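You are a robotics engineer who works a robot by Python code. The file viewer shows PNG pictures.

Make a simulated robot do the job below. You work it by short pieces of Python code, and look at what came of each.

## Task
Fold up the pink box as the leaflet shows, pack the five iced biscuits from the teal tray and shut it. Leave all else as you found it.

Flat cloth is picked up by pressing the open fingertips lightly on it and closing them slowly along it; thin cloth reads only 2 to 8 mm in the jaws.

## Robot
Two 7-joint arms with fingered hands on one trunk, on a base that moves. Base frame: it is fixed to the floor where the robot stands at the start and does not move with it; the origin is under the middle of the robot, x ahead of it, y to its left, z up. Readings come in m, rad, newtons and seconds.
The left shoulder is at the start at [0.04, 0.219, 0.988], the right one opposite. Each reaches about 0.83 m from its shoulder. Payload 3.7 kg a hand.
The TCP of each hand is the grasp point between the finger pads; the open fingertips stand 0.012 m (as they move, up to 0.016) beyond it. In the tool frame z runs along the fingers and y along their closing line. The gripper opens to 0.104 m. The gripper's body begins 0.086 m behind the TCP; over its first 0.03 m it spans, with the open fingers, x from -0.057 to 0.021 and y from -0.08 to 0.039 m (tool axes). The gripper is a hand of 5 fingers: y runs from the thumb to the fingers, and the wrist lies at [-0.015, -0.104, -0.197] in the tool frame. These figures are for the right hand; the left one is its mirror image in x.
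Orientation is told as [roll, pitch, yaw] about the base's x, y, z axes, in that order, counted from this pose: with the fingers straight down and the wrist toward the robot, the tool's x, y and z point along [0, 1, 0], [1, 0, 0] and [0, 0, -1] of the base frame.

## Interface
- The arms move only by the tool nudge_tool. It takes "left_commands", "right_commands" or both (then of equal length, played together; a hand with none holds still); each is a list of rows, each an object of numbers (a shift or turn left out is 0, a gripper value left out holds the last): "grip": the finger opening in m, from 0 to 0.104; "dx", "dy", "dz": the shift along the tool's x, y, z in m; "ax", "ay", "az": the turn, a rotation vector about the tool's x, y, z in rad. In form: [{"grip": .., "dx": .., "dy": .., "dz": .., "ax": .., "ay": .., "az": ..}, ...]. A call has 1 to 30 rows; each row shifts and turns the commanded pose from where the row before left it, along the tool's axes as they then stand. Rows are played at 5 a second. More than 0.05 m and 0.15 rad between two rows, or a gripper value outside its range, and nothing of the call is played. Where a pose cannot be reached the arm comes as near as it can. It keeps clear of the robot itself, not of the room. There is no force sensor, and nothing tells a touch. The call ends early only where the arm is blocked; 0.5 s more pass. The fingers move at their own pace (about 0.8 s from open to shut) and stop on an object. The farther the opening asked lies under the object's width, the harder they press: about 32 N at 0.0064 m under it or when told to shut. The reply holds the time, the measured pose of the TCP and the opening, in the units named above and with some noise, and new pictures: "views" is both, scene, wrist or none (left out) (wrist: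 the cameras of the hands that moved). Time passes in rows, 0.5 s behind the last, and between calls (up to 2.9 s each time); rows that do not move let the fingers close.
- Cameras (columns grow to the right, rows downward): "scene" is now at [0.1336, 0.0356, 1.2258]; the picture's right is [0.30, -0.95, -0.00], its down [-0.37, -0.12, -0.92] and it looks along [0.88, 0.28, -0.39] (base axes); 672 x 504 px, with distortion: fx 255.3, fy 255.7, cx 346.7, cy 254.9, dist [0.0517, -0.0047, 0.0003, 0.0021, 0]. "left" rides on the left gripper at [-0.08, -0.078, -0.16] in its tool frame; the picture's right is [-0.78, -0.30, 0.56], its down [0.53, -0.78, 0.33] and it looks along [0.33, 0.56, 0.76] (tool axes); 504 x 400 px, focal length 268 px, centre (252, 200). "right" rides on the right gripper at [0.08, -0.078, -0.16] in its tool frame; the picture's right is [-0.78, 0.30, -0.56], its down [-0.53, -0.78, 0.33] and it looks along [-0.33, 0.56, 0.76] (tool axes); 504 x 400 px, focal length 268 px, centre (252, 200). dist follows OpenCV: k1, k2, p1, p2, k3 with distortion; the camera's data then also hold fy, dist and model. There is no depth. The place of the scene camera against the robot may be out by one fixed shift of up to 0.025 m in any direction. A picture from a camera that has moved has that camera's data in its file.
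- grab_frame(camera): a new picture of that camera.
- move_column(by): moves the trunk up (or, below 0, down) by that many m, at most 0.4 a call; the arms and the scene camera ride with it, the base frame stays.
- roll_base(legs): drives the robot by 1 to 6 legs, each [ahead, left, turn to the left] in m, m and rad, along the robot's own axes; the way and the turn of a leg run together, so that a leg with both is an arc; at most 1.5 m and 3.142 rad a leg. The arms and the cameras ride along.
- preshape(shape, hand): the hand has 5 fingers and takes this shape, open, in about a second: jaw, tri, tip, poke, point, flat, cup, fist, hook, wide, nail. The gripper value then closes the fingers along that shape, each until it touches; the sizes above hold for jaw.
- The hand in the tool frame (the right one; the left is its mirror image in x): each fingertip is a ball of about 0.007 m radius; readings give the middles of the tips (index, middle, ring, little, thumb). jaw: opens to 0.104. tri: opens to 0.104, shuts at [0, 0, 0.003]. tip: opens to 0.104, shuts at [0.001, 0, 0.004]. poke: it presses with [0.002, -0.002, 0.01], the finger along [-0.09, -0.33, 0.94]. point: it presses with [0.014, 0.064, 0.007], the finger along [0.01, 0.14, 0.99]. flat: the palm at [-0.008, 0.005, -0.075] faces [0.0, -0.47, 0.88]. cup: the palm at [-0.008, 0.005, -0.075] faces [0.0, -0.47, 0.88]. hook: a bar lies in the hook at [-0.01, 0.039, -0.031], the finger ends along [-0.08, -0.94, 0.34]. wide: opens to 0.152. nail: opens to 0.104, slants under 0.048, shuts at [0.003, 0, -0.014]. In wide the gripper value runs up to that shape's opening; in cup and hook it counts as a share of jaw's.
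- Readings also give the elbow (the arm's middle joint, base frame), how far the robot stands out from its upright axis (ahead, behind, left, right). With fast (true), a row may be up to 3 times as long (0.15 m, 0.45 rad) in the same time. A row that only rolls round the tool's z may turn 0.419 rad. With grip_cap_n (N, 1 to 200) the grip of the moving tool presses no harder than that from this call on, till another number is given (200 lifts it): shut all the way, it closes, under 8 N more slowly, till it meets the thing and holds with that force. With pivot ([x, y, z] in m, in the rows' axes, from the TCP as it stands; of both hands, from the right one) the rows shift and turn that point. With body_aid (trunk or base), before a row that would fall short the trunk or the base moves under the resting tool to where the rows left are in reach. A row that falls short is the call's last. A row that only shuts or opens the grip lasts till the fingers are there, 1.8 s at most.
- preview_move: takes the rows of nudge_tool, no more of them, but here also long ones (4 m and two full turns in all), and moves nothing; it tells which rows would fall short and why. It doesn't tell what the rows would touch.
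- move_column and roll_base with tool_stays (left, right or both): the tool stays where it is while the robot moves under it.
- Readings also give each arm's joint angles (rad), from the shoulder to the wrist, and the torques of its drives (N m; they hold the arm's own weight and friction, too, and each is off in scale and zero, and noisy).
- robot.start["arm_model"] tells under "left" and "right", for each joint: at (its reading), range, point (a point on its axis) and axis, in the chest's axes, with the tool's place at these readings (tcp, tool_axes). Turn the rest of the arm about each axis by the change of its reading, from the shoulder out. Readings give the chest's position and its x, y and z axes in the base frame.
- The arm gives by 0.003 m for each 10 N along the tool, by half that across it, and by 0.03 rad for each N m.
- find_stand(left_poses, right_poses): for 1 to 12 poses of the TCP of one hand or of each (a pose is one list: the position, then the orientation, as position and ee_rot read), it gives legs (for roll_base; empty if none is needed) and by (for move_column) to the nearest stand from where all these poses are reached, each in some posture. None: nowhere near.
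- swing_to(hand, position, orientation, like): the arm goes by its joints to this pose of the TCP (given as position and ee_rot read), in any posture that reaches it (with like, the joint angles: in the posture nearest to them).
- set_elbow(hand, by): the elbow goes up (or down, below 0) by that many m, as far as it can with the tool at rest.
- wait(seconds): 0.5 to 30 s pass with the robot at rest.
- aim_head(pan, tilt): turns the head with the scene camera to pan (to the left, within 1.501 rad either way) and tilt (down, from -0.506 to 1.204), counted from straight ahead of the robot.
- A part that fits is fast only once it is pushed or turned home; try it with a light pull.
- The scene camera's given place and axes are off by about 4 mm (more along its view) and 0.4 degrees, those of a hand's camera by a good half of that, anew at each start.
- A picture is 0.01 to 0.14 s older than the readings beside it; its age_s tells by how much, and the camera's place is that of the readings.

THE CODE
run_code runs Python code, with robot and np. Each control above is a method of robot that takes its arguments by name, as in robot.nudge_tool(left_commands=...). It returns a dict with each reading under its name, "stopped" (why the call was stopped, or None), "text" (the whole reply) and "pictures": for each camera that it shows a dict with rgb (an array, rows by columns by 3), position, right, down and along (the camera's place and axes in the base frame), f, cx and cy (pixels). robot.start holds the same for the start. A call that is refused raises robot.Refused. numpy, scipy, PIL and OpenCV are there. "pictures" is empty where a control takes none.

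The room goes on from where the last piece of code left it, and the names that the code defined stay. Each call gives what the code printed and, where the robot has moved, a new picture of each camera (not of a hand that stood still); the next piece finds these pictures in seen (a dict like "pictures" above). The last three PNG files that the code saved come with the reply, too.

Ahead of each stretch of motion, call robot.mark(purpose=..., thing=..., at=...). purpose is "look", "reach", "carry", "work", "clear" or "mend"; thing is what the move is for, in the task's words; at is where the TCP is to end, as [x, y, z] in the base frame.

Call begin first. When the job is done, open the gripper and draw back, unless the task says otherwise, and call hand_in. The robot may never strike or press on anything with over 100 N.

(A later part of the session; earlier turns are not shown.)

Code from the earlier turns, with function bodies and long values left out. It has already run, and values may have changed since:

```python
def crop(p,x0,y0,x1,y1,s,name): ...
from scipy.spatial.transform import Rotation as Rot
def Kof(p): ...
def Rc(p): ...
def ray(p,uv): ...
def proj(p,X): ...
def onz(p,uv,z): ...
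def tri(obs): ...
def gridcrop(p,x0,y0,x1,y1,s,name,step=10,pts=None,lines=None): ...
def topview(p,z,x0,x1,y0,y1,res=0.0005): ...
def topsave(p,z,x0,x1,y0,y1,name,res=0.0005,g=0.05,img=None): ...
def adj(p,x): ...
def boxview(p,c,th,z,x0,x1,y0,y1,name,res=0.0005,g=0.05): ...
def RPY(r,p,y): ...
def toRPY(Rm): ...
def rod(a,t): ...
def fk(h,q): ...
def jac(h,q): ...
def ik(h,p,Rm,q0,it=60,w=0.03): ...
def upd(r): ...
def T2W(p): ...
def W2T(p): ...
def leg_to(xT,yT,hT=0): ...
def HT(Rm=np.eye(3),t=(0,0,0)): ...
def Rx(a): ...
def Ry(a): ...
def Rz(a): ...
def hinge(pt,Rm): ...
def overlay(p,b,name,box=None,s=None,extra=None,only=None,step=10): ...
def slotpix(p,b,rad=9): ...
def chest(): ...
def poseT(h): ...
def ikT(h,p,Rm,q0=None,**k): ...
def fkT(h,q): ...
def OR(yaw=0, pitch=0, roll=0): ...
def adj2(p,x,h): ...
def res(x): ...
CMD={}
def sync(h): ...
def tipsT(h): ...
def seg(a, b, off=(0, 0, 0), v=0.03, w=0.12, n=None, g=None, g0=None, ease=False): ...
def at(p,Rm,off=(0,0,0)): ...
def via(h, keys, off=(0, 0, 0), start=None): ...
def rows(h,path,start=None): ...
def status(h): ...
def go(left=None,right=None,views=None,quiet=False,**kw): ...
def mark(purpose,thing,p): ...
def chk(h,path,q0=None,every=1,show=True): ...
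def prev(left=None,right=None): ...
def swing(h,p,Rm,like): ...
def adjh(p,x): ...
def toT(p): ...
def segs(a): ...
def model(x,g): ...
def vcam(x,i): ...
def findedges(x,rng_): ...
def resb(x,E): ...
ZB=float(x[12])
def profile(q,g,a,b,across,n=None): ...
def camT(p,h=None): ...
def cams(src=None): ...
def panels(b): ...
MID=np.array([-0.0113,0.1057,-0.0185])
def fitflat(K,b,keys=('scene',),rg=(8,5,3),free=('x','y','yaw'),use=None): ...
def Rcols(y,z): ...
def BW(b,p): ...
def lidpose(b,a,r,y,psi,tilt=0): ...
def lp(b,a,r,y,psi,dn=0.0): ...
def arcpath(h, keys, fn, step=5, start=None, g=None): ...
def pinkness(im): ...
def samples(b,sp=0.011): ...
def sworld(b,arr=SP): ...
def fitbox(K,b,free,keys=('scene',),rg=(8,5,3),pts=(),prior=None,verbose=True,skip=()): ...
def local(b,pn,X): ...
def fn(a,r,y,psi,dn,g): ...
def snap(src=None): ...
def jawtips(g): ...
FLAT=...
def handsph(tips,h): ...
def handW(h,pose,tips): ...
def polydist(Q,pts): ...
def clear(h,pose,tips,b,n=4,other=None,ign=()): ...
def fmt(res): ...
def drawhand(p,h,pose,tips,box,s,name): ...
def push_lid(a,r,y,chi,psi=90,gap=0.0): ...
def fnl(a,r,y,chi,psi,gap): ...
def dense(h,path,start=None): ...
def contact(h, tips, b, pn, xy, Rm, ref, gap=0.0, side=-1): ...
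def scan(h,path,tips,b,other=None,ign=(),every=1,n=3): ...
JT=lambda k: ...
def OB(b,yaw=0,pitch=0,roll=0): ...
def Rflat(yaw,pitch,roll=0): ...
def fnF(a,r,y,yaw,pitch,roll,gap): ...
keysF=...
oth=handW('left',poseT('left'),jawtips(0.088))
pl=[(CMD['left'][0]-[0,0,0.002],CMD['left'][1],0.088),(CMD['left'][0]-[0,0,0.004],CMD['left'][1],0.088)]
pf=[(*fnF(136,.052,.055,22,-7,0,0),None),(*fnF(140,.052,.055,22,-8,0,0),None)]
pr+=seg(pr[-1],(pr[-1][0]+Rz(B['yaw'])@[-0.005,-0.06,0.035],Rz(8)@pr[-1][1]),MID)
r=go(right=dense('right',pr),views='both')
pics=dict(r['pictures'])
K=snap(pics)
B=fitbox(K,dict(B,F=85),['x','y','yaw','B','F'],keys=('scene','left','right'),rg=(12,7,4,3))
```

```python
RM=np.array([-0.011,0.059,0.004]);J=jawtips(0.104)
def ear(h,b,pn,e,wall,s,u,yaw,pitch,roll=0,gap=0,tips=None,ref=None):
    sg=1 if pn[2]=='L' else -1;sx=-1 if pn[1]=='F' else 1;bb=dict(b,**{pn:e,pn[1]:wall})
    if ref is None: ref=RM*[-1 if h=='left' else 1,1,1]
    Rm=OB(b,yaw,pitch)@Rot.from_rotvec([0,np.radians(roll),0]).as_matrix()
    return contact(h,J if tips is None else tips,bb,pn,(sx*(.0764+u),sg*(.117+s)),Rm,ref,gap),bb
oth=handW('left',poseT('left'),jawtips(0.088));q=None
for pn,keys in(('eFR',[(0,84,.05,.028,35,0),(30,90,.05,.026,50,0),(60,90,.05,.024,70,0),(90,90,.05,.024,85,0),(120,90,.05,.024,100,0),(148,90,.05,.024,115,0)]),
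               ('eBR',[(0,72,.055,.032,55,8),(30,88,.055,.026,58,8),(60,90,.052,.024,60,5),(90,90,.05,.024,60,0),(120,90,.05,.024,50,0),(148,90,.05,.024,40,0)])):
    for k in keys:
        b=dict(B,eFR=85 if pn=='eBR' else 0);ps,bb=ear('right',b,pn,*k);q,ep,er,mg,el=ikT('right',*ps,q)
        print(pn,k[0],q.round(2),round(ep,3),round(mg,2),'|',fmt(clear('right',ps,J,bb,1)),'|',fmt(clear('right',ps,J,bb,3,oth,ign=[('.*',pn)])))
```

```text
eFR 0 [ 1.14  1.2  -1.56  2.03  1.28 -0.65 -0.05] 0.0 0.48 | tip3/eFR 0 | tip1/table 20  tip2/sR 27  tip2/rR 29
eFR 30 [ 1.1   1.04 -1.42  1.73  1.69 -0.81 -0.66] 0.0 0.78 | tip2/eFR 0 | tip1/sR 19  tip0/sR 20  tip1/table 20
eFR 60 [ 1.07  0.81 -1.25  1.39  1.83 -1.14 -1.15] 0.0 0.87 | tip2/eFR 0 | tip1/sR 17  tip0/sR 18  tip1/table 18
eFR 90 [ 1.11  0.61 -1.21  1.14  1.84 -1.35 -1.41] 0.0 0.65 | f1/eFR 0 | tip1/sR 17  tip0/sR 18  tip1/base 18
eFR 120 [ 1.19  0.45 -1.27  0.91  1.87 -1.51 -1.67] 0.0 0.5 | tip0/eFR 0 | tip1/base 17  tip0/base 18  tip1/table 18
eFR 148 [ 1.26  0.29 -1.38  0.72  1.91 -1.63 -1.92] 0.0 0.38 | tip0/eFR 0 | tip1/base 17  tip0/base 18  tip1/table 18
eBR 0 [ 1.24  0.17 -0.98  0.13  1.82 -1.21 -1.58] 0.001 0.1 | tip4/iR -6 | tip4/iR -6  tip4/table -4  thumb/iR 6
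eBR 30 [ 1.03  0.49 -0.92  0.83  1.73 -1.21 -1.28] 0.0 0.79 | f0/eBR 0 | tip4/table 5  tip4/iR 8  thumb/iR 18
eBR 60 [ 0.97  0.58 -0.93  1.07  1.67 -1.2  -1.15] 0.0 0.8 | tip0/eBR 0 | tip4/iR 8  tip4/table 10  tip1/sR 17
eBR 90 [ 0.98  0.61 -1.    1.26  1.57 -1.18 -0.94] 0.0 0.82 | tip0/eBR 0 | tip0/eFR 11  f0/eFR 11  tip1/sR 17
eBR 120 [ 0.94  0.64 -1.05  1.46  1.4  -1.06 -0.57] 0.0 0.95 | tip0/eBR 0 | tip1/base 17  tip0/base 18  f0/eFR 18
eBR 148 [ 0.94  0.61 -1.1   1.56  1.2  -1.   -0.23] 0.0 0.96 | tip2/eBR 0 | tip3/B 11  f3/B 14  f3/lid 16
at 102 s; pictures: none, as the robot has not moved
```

```python
def earpath(h,b,pn,keys,step=12,g=0.104,**kw):
    keys=np.array(keys,float);P=[];Bs=[]
    for i,(a,c_) in enumerate(zip(keys[:-1],keys[1:])):
        n=int(np.ceil(abs(c_[0]-a[0])/step-1e-6))
        for j in range(0 if i==0 else 1,n+1):
            ps,bb=ear(h,b,pn,*(a+(c_-a)*j/n),**kw);P.append((*ps,g));Bs.append(bb)
    return P,Bs
kF=[(0,81,.052,.03,40,0,0,.006),(24,88,.052,.028,48,0,0,0),(60,90,.052,.025,68,0,0,0),(96,90,.052,.024,84,0,0,0),(150,90,.052,.024,108,0,0,0)]
pF,bF=earpath('right',B,'eFR',kF)
kB=[(0,69,.055,.034,38,0,0,.006),(24,86,.055,.028,48,0,0,0),(60,90,.052,.025,58,0,0,0),(96,90,.052,.024,58,0,0,0),(150,90,.052,.024,42,0,0,0)]
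pB,bB=earpath('right',dict(B,eFR=88),'eBR',kB)
p0=pF[0];mid=at(BW(B,(-0.135,-0.135,0.05)),OB(B,36,0),RM)
pA=seg(CMD['right'],mid,RM,g=0.104);pA+=seg(pA[-1],p0,RM,v=0.02,g=0.104)
scan('right',pA,J,B,oth,n=2);scan('right',pF,J,bF,oth,ign=[('.*','eFR')],every=4,n=2)
pT=via('right',[(BW(B,(0.005,-0.092,0.04)),OB(B,100,0),dict(g=.104)),(BW(B,(0.035,-0.14,0.075)),OB(B,72,0),dict(g=.104,w=.14)),(BW(B,(0.095,-0.19,0.082)),OB(B,45,0),dict(g=.104,w=.14)),(BW(B,(0.112,-0.182,0.06)),OB(B,38,0),dict(g=.104))],RM,start=pF[-1])
pT+=seg(pT[-1],pB[0],RM,v=0.02,g=0.104)
print('T');scan('right',pT,J,dict(B,eFR=90),oth,n=2);print('B');scan('right',pB,J,bB,oth,ign=[('.*','eBR')],every=2,n=2)
chk('right',pA+pF+pT+pB,every=5)
```

```text
0 tip1/table 47  tip3/F 48
1 tip3/F 39  tip3/eFR 40
2 tip3/eFR 32  tip3/F 36
3 tip3/eFR 24  tip2/eFR 30
4 tip3/eFR 16  f3/eFR 23
5 tip3/eFR 10  f3/eFR 16
6 tip3/eFR 5  f3/eFR 10
0 tip1/table 19  tip2/sR 31
4 tip1/sR 19  tip0/sR 20
8 tip1/sR 17  tip1/base 17
12 tip1/base 17  tip0/base 18
13 tip1/base 17  tip0/base 18
T
0 f0/eFR 6  tip0/eFR 19
1 f0/eFR 7  tip0/eFR 15
2 f0/eFR 5  tip0/eFR 7
3 tip0/eFR 8  f0/eFR 10
4 tip0/eFR 18  f0/eFR 22
5 tip0/eFR 31  f0/eFR 37
6 tip3/dR 30  tip2/eBR 32
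7 tip2/eBR 24  tip3/dR 28
8 tip1/eBR 23  tip2/eBR 25
9 tip1/eBR 23  f1/dR 24
10 tip0/eBR 9  tip1/eBR 13
11 tip0/eBR -4  f0/eBR 7
12 f0/eBR -0  tip0/eBR 7
13 f0/eBR 2  f0/dR 19
14 f0/eBR 4  tip1/table 7
B
0 tip1/table 7  tip4/iR 7
2 tip1/sR 21  tip0/sR 21
4 tip1/sR 20  tip0/sR 21
6 tip1/sR 18  tip0/sR 19
8 f0/eFR 7  tip0/eFR 8
10 f0/eFR 13  tip1/base 17
12 tip3/B 14  f3/B 17
13 tip3/B 11  f3/B 14
0 [-0.323  0.023  0.879] [ 1.14  1.12 -1.62  2.41  0.77 -0.87  0.6 ] err 0.000 0.00 mg 0.10 [-0.46 -0.34  1.13]
5 [-0.255 -0.058  0.859] [ 1.11  1.24 -1.53  2.08  1.33 -0.67 -0.14] err 0.000 0.00 mg 0.43 [-0.49 -0.36  1.14]
10 [-0.178 -0.058  0.854] [ 1.09  1.   -1.37  1.65  1.75 -0.89 -0.8 ] err 0.000 0.00 mg 0.86 [-0.43 -0.32  1.11]
15 [-0.129 -0.013  0.851] [ 1.12  0.62 -1.24  1.15  1.85 -1.32 -1.39] err 0.000 0.00 mg 0.68 [-0.36 -0.23  1.08]
20 [-0.126  0.03   0.851] [ 1.21  0.37 -1.3   0.86  1.87 -1.56 -1.76] err 0.000 0.00 mg 0.44 [-0.32 -0.16  1.09]
25 [-0.084 -0.001  0.893] [ 1.23  0.51 -1.21  0.97  1.85 -1.38 -1.34] err 0.000 0.00 mg 0.63 [-0.33 -0.2   1.1 ]
30 [-0.034 -0.028  0.909] [ 1.22  0.59 -1.16  1.06  1.65 -1.11 -0.78] err 0.000 0.00 mg 0.90 [-0.34 -0.23  1.1 ]
35 [-0.004  0.007  0.84 ] [ 1.14  0.4  -1.14  0.81  1.55 -0.97 -0.77] err 0.000 0.00 mg 0.78 [-0.33 -0.17  1.07]
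40 [-0.07  -0.027  0.853] [ 1.05  0.6  -1.06  1.1   1.63 -1.15 -0.98] err 0.000 0.00 mg 0.86 [-0.36 -0.23  1.07]
45 [-0.117  0.016  0.851] [ 0.98  0.66 -1.08  1.4   1.52 -1.07 -0.74] err 0.000 0.00 mg 0.93 [-0.38 -0.25  1.05]
49 [-0.123  0.064  0.851] [ 0.97  0.62 -1.14  1.54  1.25 -0.98 -0.27] err 0.000 0.00 mg 0.97 [-0.38 -0.23  1.05]
at 102 s; pictures: none, as the robot has not moved
```

```python
mark('reach','pink box: front right ear',pF[0][0])
r=upd(robot.preshape(shape='jaw',hand='right'))
go(right=dense('right',pA),quiet=True)
mark('work','pink box: front right ear',pF[-1][0])
r=go(right=dense('right',pF[1:-2]),views='both')
pics=dict(r['pictures']);pics['left']=robot.grab_frame(camera='left')['pictures']['left']
K=snap(pics);B=fitbox(K,dict(B,F=90,eFR=125),['x','y','yaw','B','F','eFR'],keys=('scene','left','right'),rg=(8,4,3))
overlay(K['left'],B,'b.png',box=(100,0,400,200),s=4);overlay(K['right'],B,'c.png',box=(0,0,504,400),s=2);print(bF[-3]['eFR'],local(B,'eFR',tipsT('right')))
```

```text
t 108.0 chest z 1.19
right p [-0.1235  0.0142  0.8475] err [-0.3793  0.8088 -3.1166] rot [ 0.2  0.2 -0. ] grip 0.0979 
  q [1.293, 0.487, -1.534, 0.977, 2.08, -1.367, -1.658] tq [17.26, 0.71, 7.31, 1.77, 0.84, 0.01, -0.36] 
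  tips [[0.0058, 0.0569, 0.0031], [-0.0111, 0.0601, 0.004], [-0.0286, 0.0598, -0.0003], [-0.0431, 0.0565, -0.0197], [0.0, -0.0588, 0.0014]]
fit {'x': (-0.1443, 0.0002), 'y': (0.1715, 0.0003), 'yaw': (17.8, 0.1), 'B': (69.2, 0.3), 'F': (80.1, 0.3), 'eFR': (125.0, 18.0)} {'scene': 125, 'left': 28, 'right': 78} 0.54
128.4 [[-0.0922 -0.1572 -0.0081]
 [-0.0885 -0.1734 -0.0126]
 [-0.0898 -0.1892 -0.0211]
 [-0.1063 -0.2032 -0.0325]
 [-0.0895 -0.1099 -0.1138]]
at 108 s; pictures: scene, right, b.png, c.png
```

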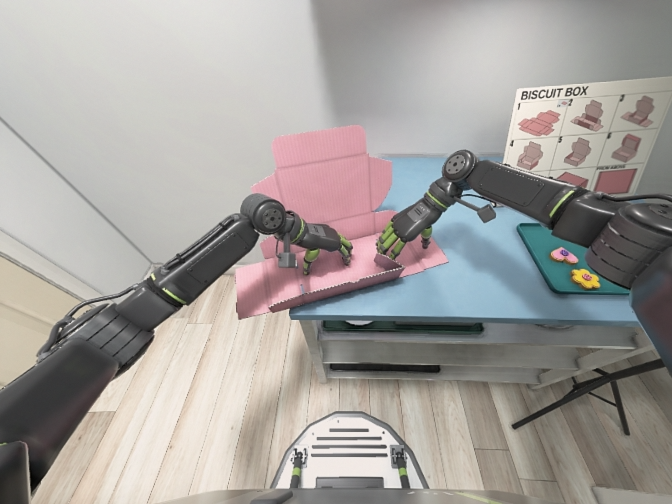

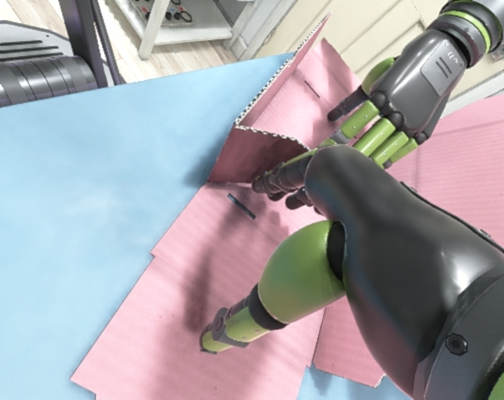

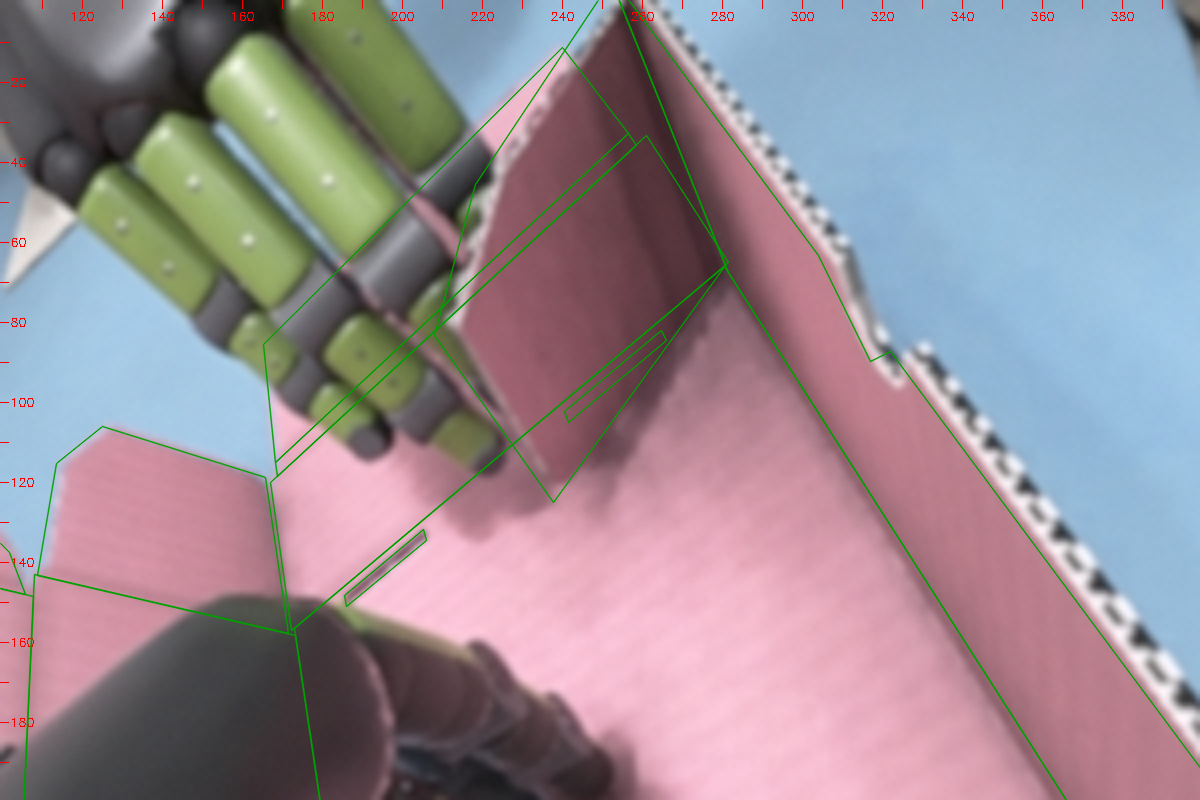

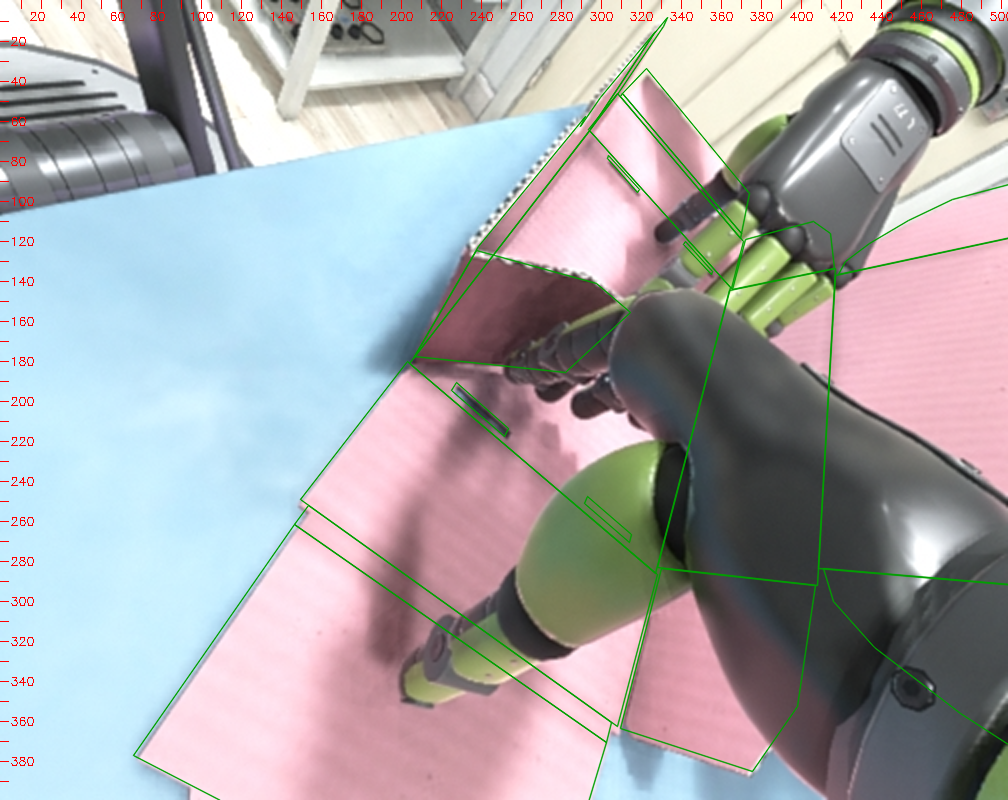

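```python
pF2,bF2=earpath('right',B,'eFR',[(130,80,.05,.018,99,0,0,0),(152,80,.052,.02,108,0,0,0)],step=8)
print(pF2[0][0]-CMD['right'][0]);scan('right',pF2,J,bF2,oth,ign=[('.*','eFR')],every=4,n=2)
r=go(right=dense('right',pF2[1:]),views='both')
pics=dict(r['pictures']);pics['left']=robot.grab_frame(camera='left')['pictures']['left']
K=snap(pics);B=fitbox(K,dict(B,eFR=150),['x','y','yaw','B','F'],keys=('scene','left','right'),rg=(8,4,3))
overlay(K['left'],B,'b.png',box=(100,0,400,200),s=4);overlay(K['right'],B,'c.png',box=(150,50,400,250),s=4);print(local(B,'eFR',tipsT('right')))
```

```text
[-0.004  -0.0022  0.0023]
0 tip1/base 19  tip0/base 20
3 tip0/F 19  tip1/base 20
t 109.8 chest z 1.1907
right p [-0.1315  0.0289  0.8515] err [-0.8062  0.0874 -2.1097] rot [0.1 0.1 0. ] grip 0.0967 
  q [1.318, 0.419, -1.573, 0.934, 2.096, -1.449, -1.78] tq [18.37, 0.0, 6.44, 0.85, 0.71, -0.37, -0.3] 
  tips [[0.0065, 0.0597, 0.0018], [-0.0111, 0.0601, 0.004], [-0.0286, 0.0598, -0.0003], [-0.0431, 0.0565, -0.0197], [0.0, -0.0588, 0.0014]]
fit {'x': (-0.1438, 0.0003), 'y': (0.1721, 0.0003), 'yaw': (17.7, 0.1), 'B': (69.7, 0.3), 'F': (72.5, 0.3)} {'scene': 120, 'left': 43, 'right': 68} 0.62
[[-0.0965 -0.1579 -0.0076]
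 [-0.0894 -0.1705 -0.0178]
 [-0.0884 -0.1836 -0.0301]
 [-0.1025 -0.1947 -0.0468]
 [-0.0836 -0.0826 -0.0984]]
at 110 s; pictures: scene, right, b.png, c.png
```

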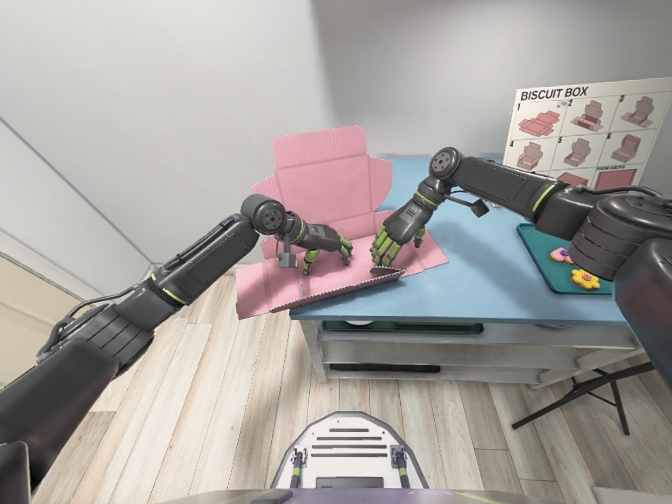

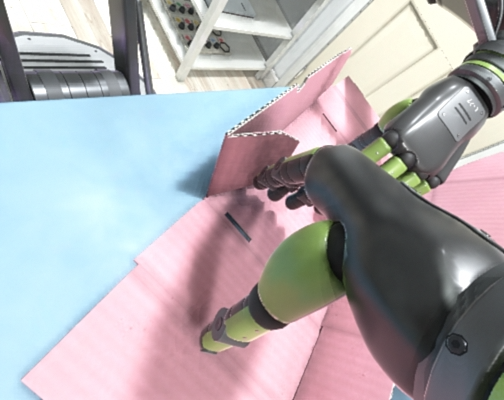

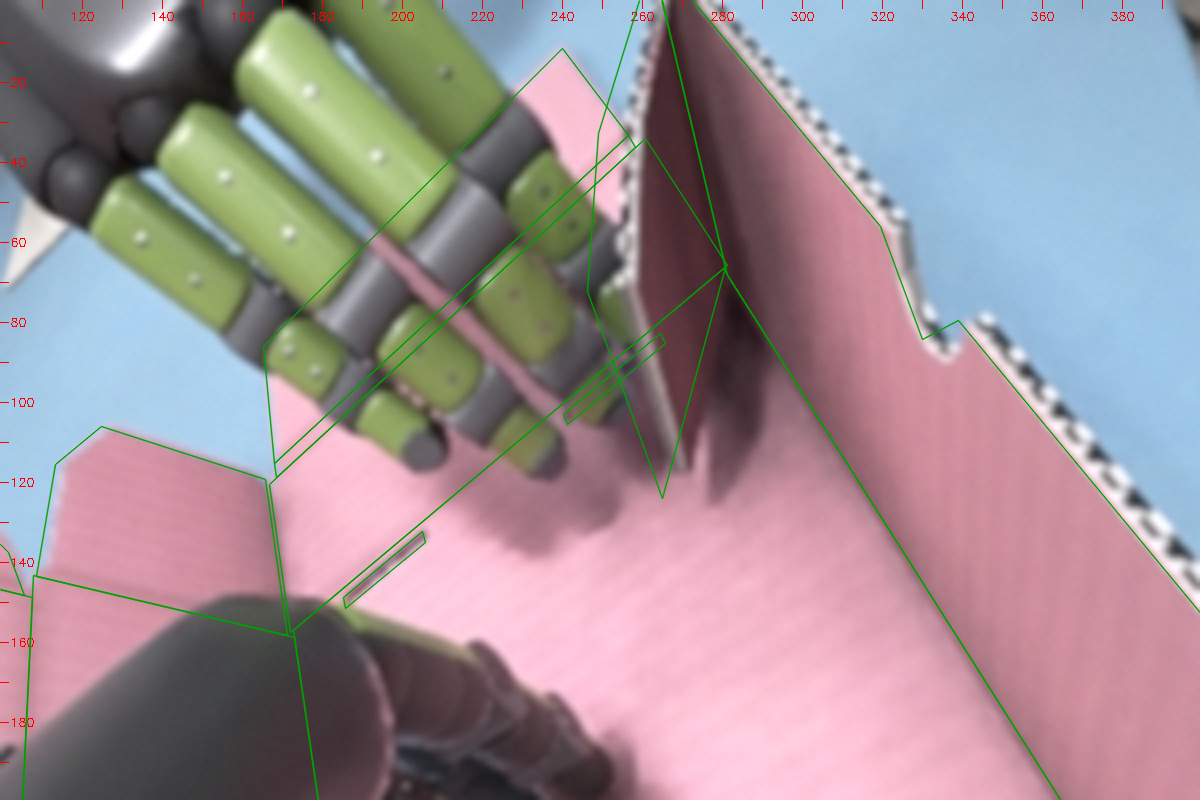

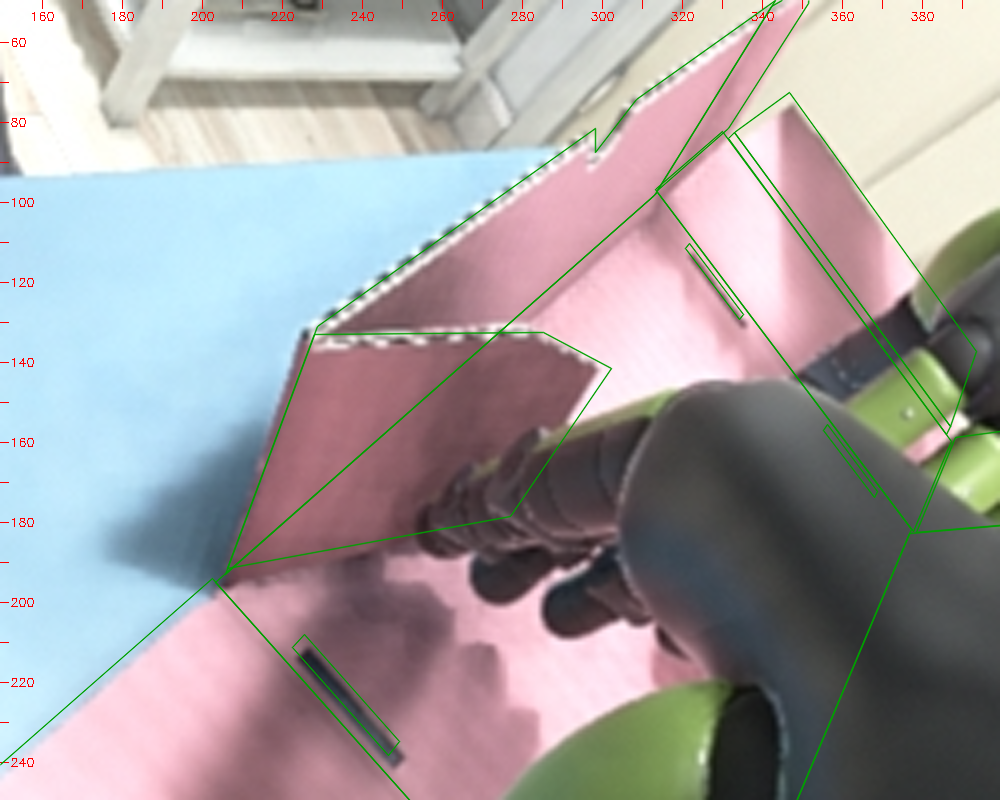

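```python
B.update(F=79,eFR=92)
kB=[(0,69,.056,.047,42,0,0,.007),(10,82,.056,.036,46,0,0,0),(34,86,.055,.028,52,0,0,0),(62,84,.052,.022,58,0,0,0),(96,78,.052,.018,58,0,0,0),(126,70,.052,.018,52,0,0,0),(152,62,.052,.02,42,0,0,0)]
pB,bB=earpath('right',B,'eBR',kB)
pT=via('right',[(BW(B,(0.004,-0.085,0.036)),OB(B,100,0),dict(g=.104,v=.025)),(BW(B,(0.036,-0.135,0.055)),OB(B,76,0),dict(g=.104,w=.14)),(BW(B,(0.07,-0.205,0.078)),OB(B,52,0),dict(g=.104,w=.14)),(BW(B,(0.118,-0.205,0.06)),OB(B,42,0),dict(g=.104))],RM)
pT+=seg(pT[-1],pB[0],RM,v=0.018,g=0.104)
print('T');scan('right',pT,J,B,oth,n=2);print('B');scan('right',pB,J,bB,oth,ign=[('.*','eBR')],every=1,n=2)
for k in pB[::3]:print(local(B,'base',k[0]+k[1]@RM))
chk('right',pT+pB,every=4)
```

```text
T
0 f0/eFR 7  tip0/eFR 21
1 f0/eFR 10  tip0/eFR 20
2 f0/eFR 5  tip0/eFR 8
3 tip0/eFR 13  f0/eFR 14
4 tip0/eFR 28  tip3/eBR 30
5 tip3/eBR 28  tip2/eBR 28
6 tip2/eBR 25  tip1/eBR 34
7 tip1/eBR 34  tip2/eBR 36
8 tip0/eBR 18  tip1/eBR 18
9 tip0/eBR 9  f0/eBR 18
10 tip0/eBR 8  f0/eBR 8
11 f0/eBR 6  tip0/eBR 16
12 f0/eBR 7  f0/dR 17
B
0 f0/dR 17  f1/dR 21
1 f0/dR 26  f1/dR 27
2 tip0/sR 25  tip1/table 25
3 tip1/sR 21  tip0/sR 22
4 tip1/sR 20  tip0/sR 21
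5 tip1/sR 19  tip0/sR 20
6 tip1/sR 19  tip0/sR 20
7 tip1/sR 20  tip0/sR 21
8 tip1/sR 21  tip0/eFR 21
9 tip0/eFR 14  f0/eFR 14
10 f0/eFR 14  tip0/eFR 17
11 f0/eFR 20  tip1/base 26
12 tip3/B 26  tip1/base 26
13 tip3/B 24  tip2/B 25
14 tip2/B 22  tip3/B 22
15 tip2/B 18  tip3/B 20
[[ 0.1334 -0.173   0.0285]]
[[ 0.072  -0.1791  0.0284]]
[[ 0.0439 -0.1619  0.0255]]
[[ 0.0279 -0.1274  0.0287]]
[[ 0.0378 -0.094   0.0332]]
[[ 0.0559 -0.0761  0.0335]]
0 [-0.113  0.032  0.858] [ 1.3   0.37 -1.49  0.82  2.04 -1.48 -1.75] err 0.000 0.00 mg 0.53 [-0.31 -0.16  1.11]
4 [-0.076 -0.005  0.882] [ 1.24  0.51 -1.28  0.93  1.9  -1.32 -1.35] err 0.000 0.00 mg 0.69 [-0.33 -0.2   1.11]
8 [-0.027 -0.043  0.896] [ 1.23  0.58 -1.19  0.95  1.73 -1.12 -0.92] err 0.000 0.00 mg 0.89 [-0.34 -0.22  1.11]
12 [-0.003  0.003  0.855] [ 1.18  0.4  -1.16  0.79  1.62 -1.03 -0.87] err 0.000 0.00 mg 0.75 [-0.32 -0.17  1.08]
16 [-0.051 -0.028  0.855] [ 1.09  0.57 -1.09  1.02  1.65 -1.13 -0.98] err 0.000 0.00 mg 0.88 [-0.35 -0.22  1.07]
20 [-0.088 -0.016  0.853] [ 1.03  0.63 -1.07  1.2   1.63 -1.16 -0.97] err 0.000 0.00 mg 0.85 [-0.37 -0.24  1.06]
24 [-0.11   0.03   0.859] [ 1.01  0.63 -1.1   1.39  1.51 -1.08 -0.7 ] err 0.000 0.00 mg 0.93 [-0.37 -0.24  1.06]
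28 [-0.107  0.071  0.86 ] [ 1.01  0.58 -1.14  1.48  1.28 -1.   -0.3 ] err 0.000 0.00 mg 0.98 [-0.36 -0.22  1.05]
at 110 s; pictures: none, as the robot has not moved
```

```python
def look(keys=('scene','left','right'),pics=None):
    pics=dict(pics or {})
    for k in keys:
        if k not in pics:pics[k]=robot.grab_frame(camera=k)['pictures'][k]
    return snap(pics)
mark('reach','pink box: back right ear',pB[0][0])
go(right=dense('right',pT),quiet=True)
mark('work','pink box: back right ear',pB[-1][0])
r=go(right=dense('right',pB[1:7]),views='both')
K=look(pics=r['pictures']);B=fitbox(K,dict(B,B=88,eBR=55),['x','y','yaw','B','F','eFR','eBR'],keys=('scene','left','right'),rg=(12,8,4,3))
overlay(K['left'],B,'b.png',box=(0,0,400,250),s=3);overlay(K['right'],B,'c.png',box=(0,0,504,400),s=2)
```

```text
t 115.5 chest z 1.1858
right p [-0.0735 -0.026   0.8561] err [ 4.3447 -2.7958  3.945 ] rot [ 0.6 -0.4 -1.5] grip 0.0961 
  q [1.323, 0.67, -1.583, 1.131, 2.046, -0.937, -1.072] tq [9.63, -2.15, 3.7, 4.8, 1.02, -2.31, -0.51] 
  tips [[0.0024, 0.0515, 0.0044], [-0.0109, 0.0586, 0.0037], [-0.0286, 0.0598, -0.0003], [-0.0431, 0.0565, -0.0197], [0.0, -0.0588, 0.0014]]
fit {'x': (-0.1544, 0.0002), 'y': (0.1733, 0.0002), 'yaw': (12.6, 0.1), 'B': (95.7, 0.1), 'F': (70.5, 0.3), 'eFR': (76.3, 2.4), 'eBR': (26.7, 1.1)} {'scene': 126, 'left': 24, 'right': 54} 0.62
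at 116 s; pictures: scene, right, b.png, c.png
```

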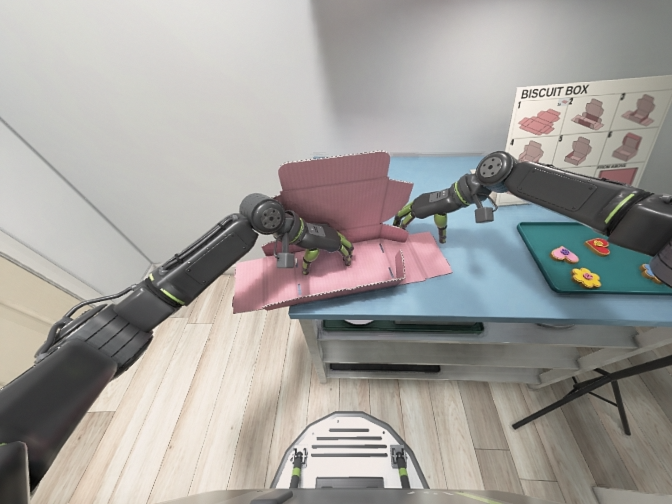

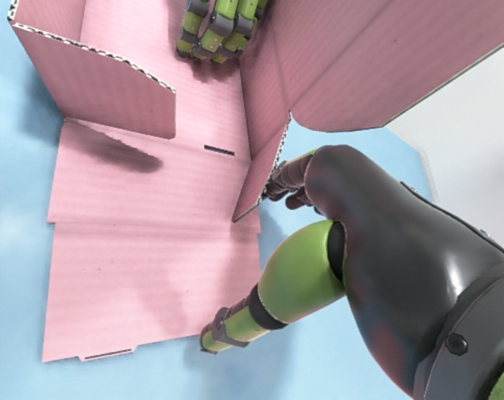

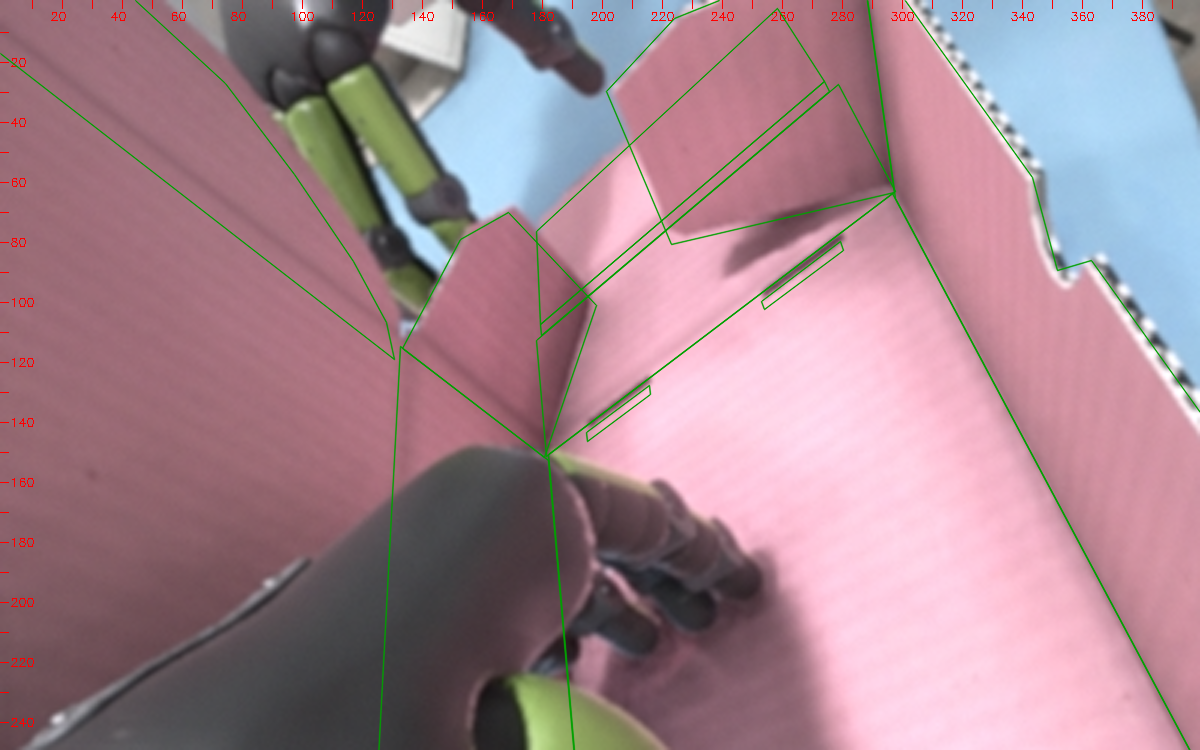

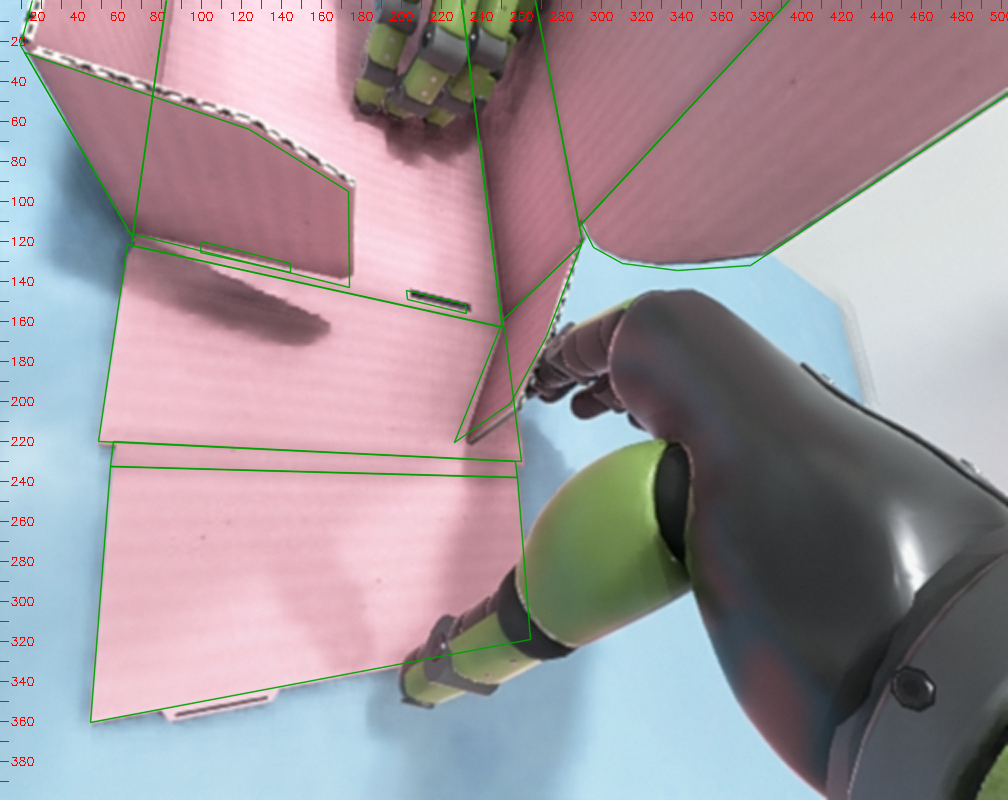

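```python
B['eBR']=22
print(local(B,'base',tipsT('left')));print(local(B,'eBR',tipsT('right')));status('left')
JL=jawtips(0.088);pl0=poseT('left')
def tilt(pose,deg,piv):
    Rr=Rot.from_rotvec(Rz(B['yaw'])@np.array([0,1.,0])*np.radians(deg)).as_matrix();return piv+Rr@(pose[0]-piv),Rr@pose[1]
piv=tipsT('left')[1]
for d in(0,6,10,14,18):
    ps=tilt(pl0,d,piv);print(d,[(a,fmt(clear('left',ps,JL,dict(B,B=a),1,ign=[('.*','base|table|s.|F')]))) for a in(96,90,84,78,72)],(ps[0]+(JL*[-1,1,1])@ps[1].T)[:,2]-ZB)
```

```text
[[ 0.0054 -0.013   0.0075]
 [ 0.0214 -0.01    0.0083]
 [ 0.0399 -0.0105  0.0115]
 [ 0.0539 -0.0073  0.0274]
 [ 0.0027  0.0928  0.0064]]
[[ 0.1078 -0.168  -0.0039]
 [ 0.1071 -0.1624 -0.0179]
 [ 0.1096 -0.1631 -0.0359]
 [ 0.1278 -0.1675 -0.0516]
 [ 0.1145 -0.2777  0.0056]]
left p [-0.1556  0.2118  0.8326] err [-2.829  -2.7687 11.9834] rot [-1.2 -0.8 -0.9] grip 0.0872 
  q [0.752, 0.478, -0.859, 1.573, 1.171, -1.171, -0.534] tq [6.63, 5.22, 0.82, -2.81, -1.98, -0.09, 0.41] 
  tips [[-0.0071, 0.0503, 0.0036], [0.0091, 0.049, 0.0029], [0.0275, 0.0515, -0.0001], [0.0419, 0.0501, -0.0159], [0.0011, -0.0552, 0.0023]]
0 [(96, 'wrist/dL -4'), (90, 'palm/lid 9'), (84, 'tip3/B 18'), (78, 'tip3/B 20'), (72, 'tip3/B 23')] [0.008  0.0073 0.0114 0.0294 0.0066]
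6 [(96, 'wrist/dL -24'), (90, 'wrist/dL -4'), (84, 'palm/lid 10'), (78, 'tip3/B 17'), (72, 'tip3/B 20')] [0.0096 0.0071 0.0094 0.0258 0.0086]
10 [(96, 'wrist/dL -37'), (90, 'wrist/dL -18'), (84, 'wrist/dL 3'), (78, 'palm/lid 13'), (72, 'tip3/B 18')] [0.0106 0.0069 0.0081 0.0233 0.01  ]
14 [(96, 'wrist/dL -42'), (90, 'wrist/dL -32'), (84, 'wrist/dL -11'), (78, 'palm/lid 7'), (72, 'palm/lid 16')] [0.0116 0.0068 0.0068 0.0207 0.0113]
18 [(96, 'wrist/dL -34'), (90, 'wrist/dL -45'), (84, 'wrist/dL -25'), (78, 'wrist/dL -4'), (72, 'palm/lid 10')] [0.0126 0.0067 0.0054 0.018  0.0127]
at 116 s; pictures: none, as the robot has not moved
```

```python
tl=tipsT('left');axl=tl[4]-tl[1];axl[2]=0;axl/=np.linalg.norm(axl)
def rotabout(pose,axis,deg,piv):
    Rr=Rot.from_rotvec(np.array(axis)*np.radians(deg)).as_matrix();return piv+Rr@(pose[0]-piv),Rr@pose[1]
LA0=[CMD['left'][0].copy(),CMD['left'][1].copy()];pivc=tl[1]+(CMD['left'][0]-poseT('left')[0])
pl=[(*LA0,0.088)]+[(*rotabout(LA0,axl,d,pivc),0.088) for d in(2,5,8,10)]
kB=[(12,83,.056,.034,50,-4,0,.004),(34,83,.056,.026,54,-5,0,0),(62,83,.053,.02,58,-2,0,0),(96,80,.052,.016,58,0,0,0),(126,73,.052,.014,52,0,0,0),(150,66,.052,.014,42,0,0,0)]
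B.update(B=83);pB,bB=earpath('right',B,'eBR',kB,step=10)
pr=seg(CMD['right'],pB[0],RM,n=4,g=0.104)
oth=handW('left',rotabout(poseT('left'),axl,10,tl[1]),JL)
scan('right',pB,J,bB,oth,ign=[('.*','eBR')],every=3,n=2);chk('right',pr+pB,every=4);print([fmt(clear('right',k,J,b,1)) for k,b in zip(pB[::3],bB[::3])])
mark('mend','pink box: back right ear',pB[0][0])
go(left=pl,right=pr)
mark('work','pink box: back right ear',pB[-1][0])
r=go(right=dense('right',pB[1:7]),views='both')
K=look(pics=r['pictures']);B=fitbox(K,dict(B,B=84,eBR=55),['x','y','yaw','B','F','eFR','eBR'],keys=('scene','left','right'),rg=(12,8,4,3))
overlay(K['right'],B,'c.png',box=(0,0,504,400),s=2)
```

```text
0 palm/dR 23  f0/dR 24
3 tip1/sR 20  tip0/sR 21
6 tip1/sR 17  tip0/sR 18
9 f0/eFR 18  tip0/eFR 18
12 tip1/base 20  tip0/base 21
15 thumb/eFR 16  tip1/base 21
16 thumb/eFR 6  tip4/eFR 13
0 [-0.071 -0.024  0.855] [ 1.3   0.65 -1.53  1.12  1.96 -0.96 -1.  ] err 0.000 0.00 mg 0.91 [-0.35 -0.24  1.12]
4 [-0.051 -0.026  0.862] [ 1.26  0.61 -1.41  1.09  1.73 -0.99 -0.75] err 0.000 0.00 mg 1.01 [-0.34 -0.23  1.11]
8 [-0.087 -0.036  0.857] [ 1.18  0.71 -1.31  1.26  1.68 -1.04 -0.78] err 0.000 0.00 mg 0.97 [-0.37 -0.26  1.09]
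12 [-0.121 -0.015  0.852] [ 1.08  0.77 -1.25  1.43  1.64 -1.   -0.74] err 0.000 0.00 mg 1.01 [-0.39 -0.27  1.08]
16 [-0.136  0.028  0.854] [ 1.05  0.74 -1.24  1.56  1.48 -0.94 -0.49] err 0.000 0.00 mg 0.95 [-0.39 -0.26  1.07]
20 [-0.132  0.067  0.854] [ 1.05  0.67 -1.26  1.63  1.2  -0.92 -0.06] err 0.000 0.00 mg 0.88 [-0.37 -0.25  1.06]
['f0/eBR 4', 'f0/eBR 0', 'tip0/eBR 0', 'tip0/eBR 0', 'tip0/eBR 0', 'tip2/eBR 0']
t 117.3 chest z 1.1872
left p [-0.153   0.2123  0.8348] err [-0.5752 -2.4207 13.282 ] rot [-1.  -0.5 -0.4] grip 0.0882 
  q [0.792, 0.429, -0.822, 1.401, 1.337, -1.258, -0.595] tq [6.12, 3.6, -0.25, -1.41, -1.29, -0.43, 0.23] 
  tips [[-0.0054, 0.0502, 0.0039], [0.0089, 0.0498, 0.0032], [0.0275, 0.0515, -0.0001], [0.0419, 0.0501, -0.0159], [0.0011, -0.0552, 0.0023]]
right p [-0.0515 -0.025   0.8617] err [-0.729   0.9112  0.0799] rot [ 0.3 -0.1 -0.1] grip 0.0965 
  q [1.386, 0.627, -1.656, 1.117, 1.923, -0.871, -0.771] tq [18.07, 0.98, 8.81, 0.41, 0.46, 0.59, -0.4] 
  tips [[0.0063, 0.0579, 0.0032], [-0.0109, 0.0586, 0.0037], [-0.0286, 0.0598, -0.0003], [-0.0431, 0.0565, -0.0197], [0.0, -0.0588, 0.0014]]
t 119.0 chest z 1.1881
right p [-0.1081 -0.0264  0.852 ] err [-1.4102  1.1484 -0.897 ] rot [ 0.1 -0.1 -0. ] grip 0.096 
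  q [1.349, 0.768, -1.662, 1.361, 1.92, -0.833, -0.843] tq [15.65, 0.52, 8.64, 1.0, 0.66, 0.38, -0.39] 
  tips [[0.0063, 0.0539, 0.0048], [-0.0109, 0.0586, 0.0037], [-0.0286, 0.0598, -0.0003], [-0.0431, 0.0565, -0.0197], [0.0, -0.0588, 0.0014]]
fit {'x': (-0.1558, 0.0002), 'y': (0.1714, 0.0003), 'yaw': (11.5, 0.1), 'B': (84.5, 0.1), 'F': (73.2, 0.3), 'eFR': (78.9, 2.1), 'eBR': (67.5, 1.9)} {'scene': 123, 'left': 34, 'right': 44} 0.67
at 119 s; pictures: scene, right, left, c.png
```

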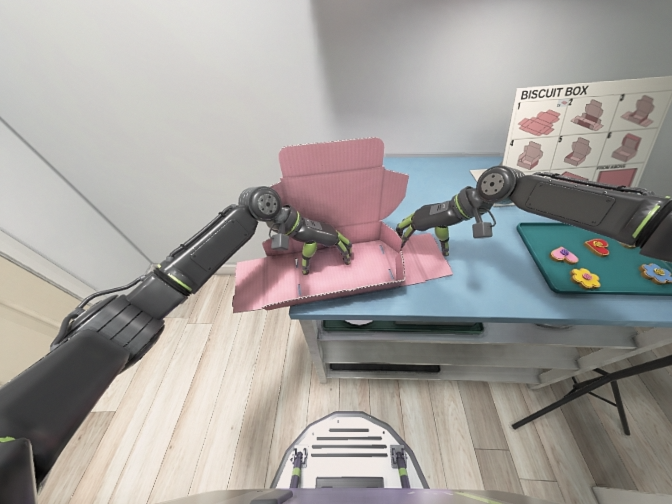

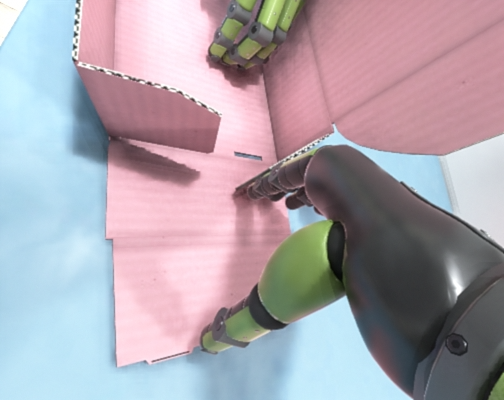

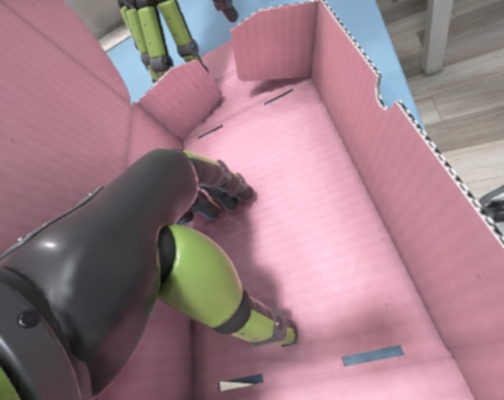

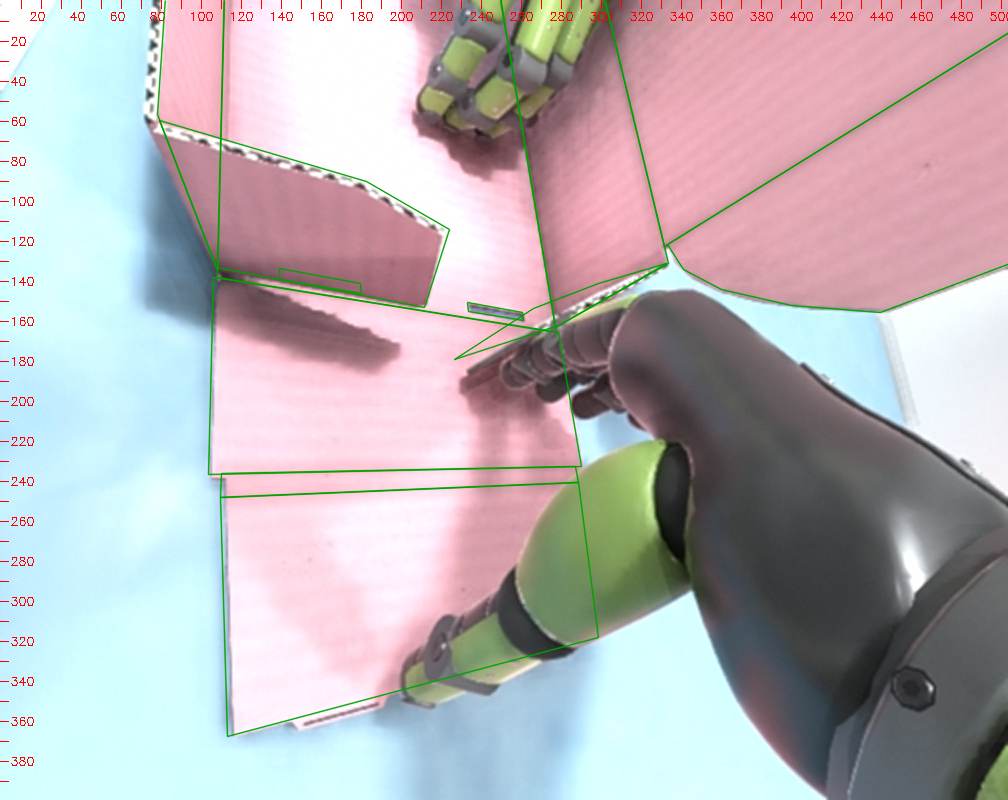

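```python
kB=[(62,84,.053,.02,58,-2,0,0),(96,80,.052,.016,60,0,0,0),(126,73,.052,.014,56,0,0,0),(152,66,.052,.014,48,0,0,0)]
pB,bB=earpath('right',B,'eBR',kB,step=12)
oth=handW('left',poseT('left'),JL);scan('right',pB,J,bB,oth,ign=[('.*','eBR')],every=3,n=2)
r=go(right=dense('right',pB[1:]),views='both')
K=look(pics=r['pictures']);B=fitbox(K,dict(B,B=68,eBR=150),['x','y','yaw','B','F','eFR'],keys=('scene','left','right'),rg=(12,8,4,3))
overlay(K['left'],B,'c.png',box=(0,0,400,250),s=3)
```

```text
0 tip1/sR 17  tip0/sR 18
3 f0/eFR 16  tip0/eFR 17
6 tip1/base 20  tip0/base 21
9 thumb/eFR 17  tip3/B 18
t 123.4 chest z 1.1882
right p [-0.1314  0.0606  0.853 ] err [ 0.0425  0.1712 -0.935 ] rot [ 0.1 -0.2  0.2] grip 0.0986 
  q [1.449, 0.684, -1.84, 1.602, 1.548, -0.586, -0.141] tq [15.71, 0.03, 9.54, 0.78, 0.17, 0.92, -0.36] 
  tips [[0.0062, 0.0595, 0.0033], [-0.0109, 0.0586, 0.0037], [-0.0282, 0.0579, 0.0002], [-0.0431, 0.0565, -0.0197], [0.0, -0.0588, 0.0014]]
fit {'x': (-0.1555, 0.0003), 'y': (0.1723, 0.0002), 'yaw': (11.5, 0.1), 'B': (67.6, 0.3), 'F': (73.4, 0.3), 'eFR': (75.7, 2.6)} {'scene': 124, 'left': 42, 'right': 24} 0.61
at 123 s; pictures: scene, right, c.png
```

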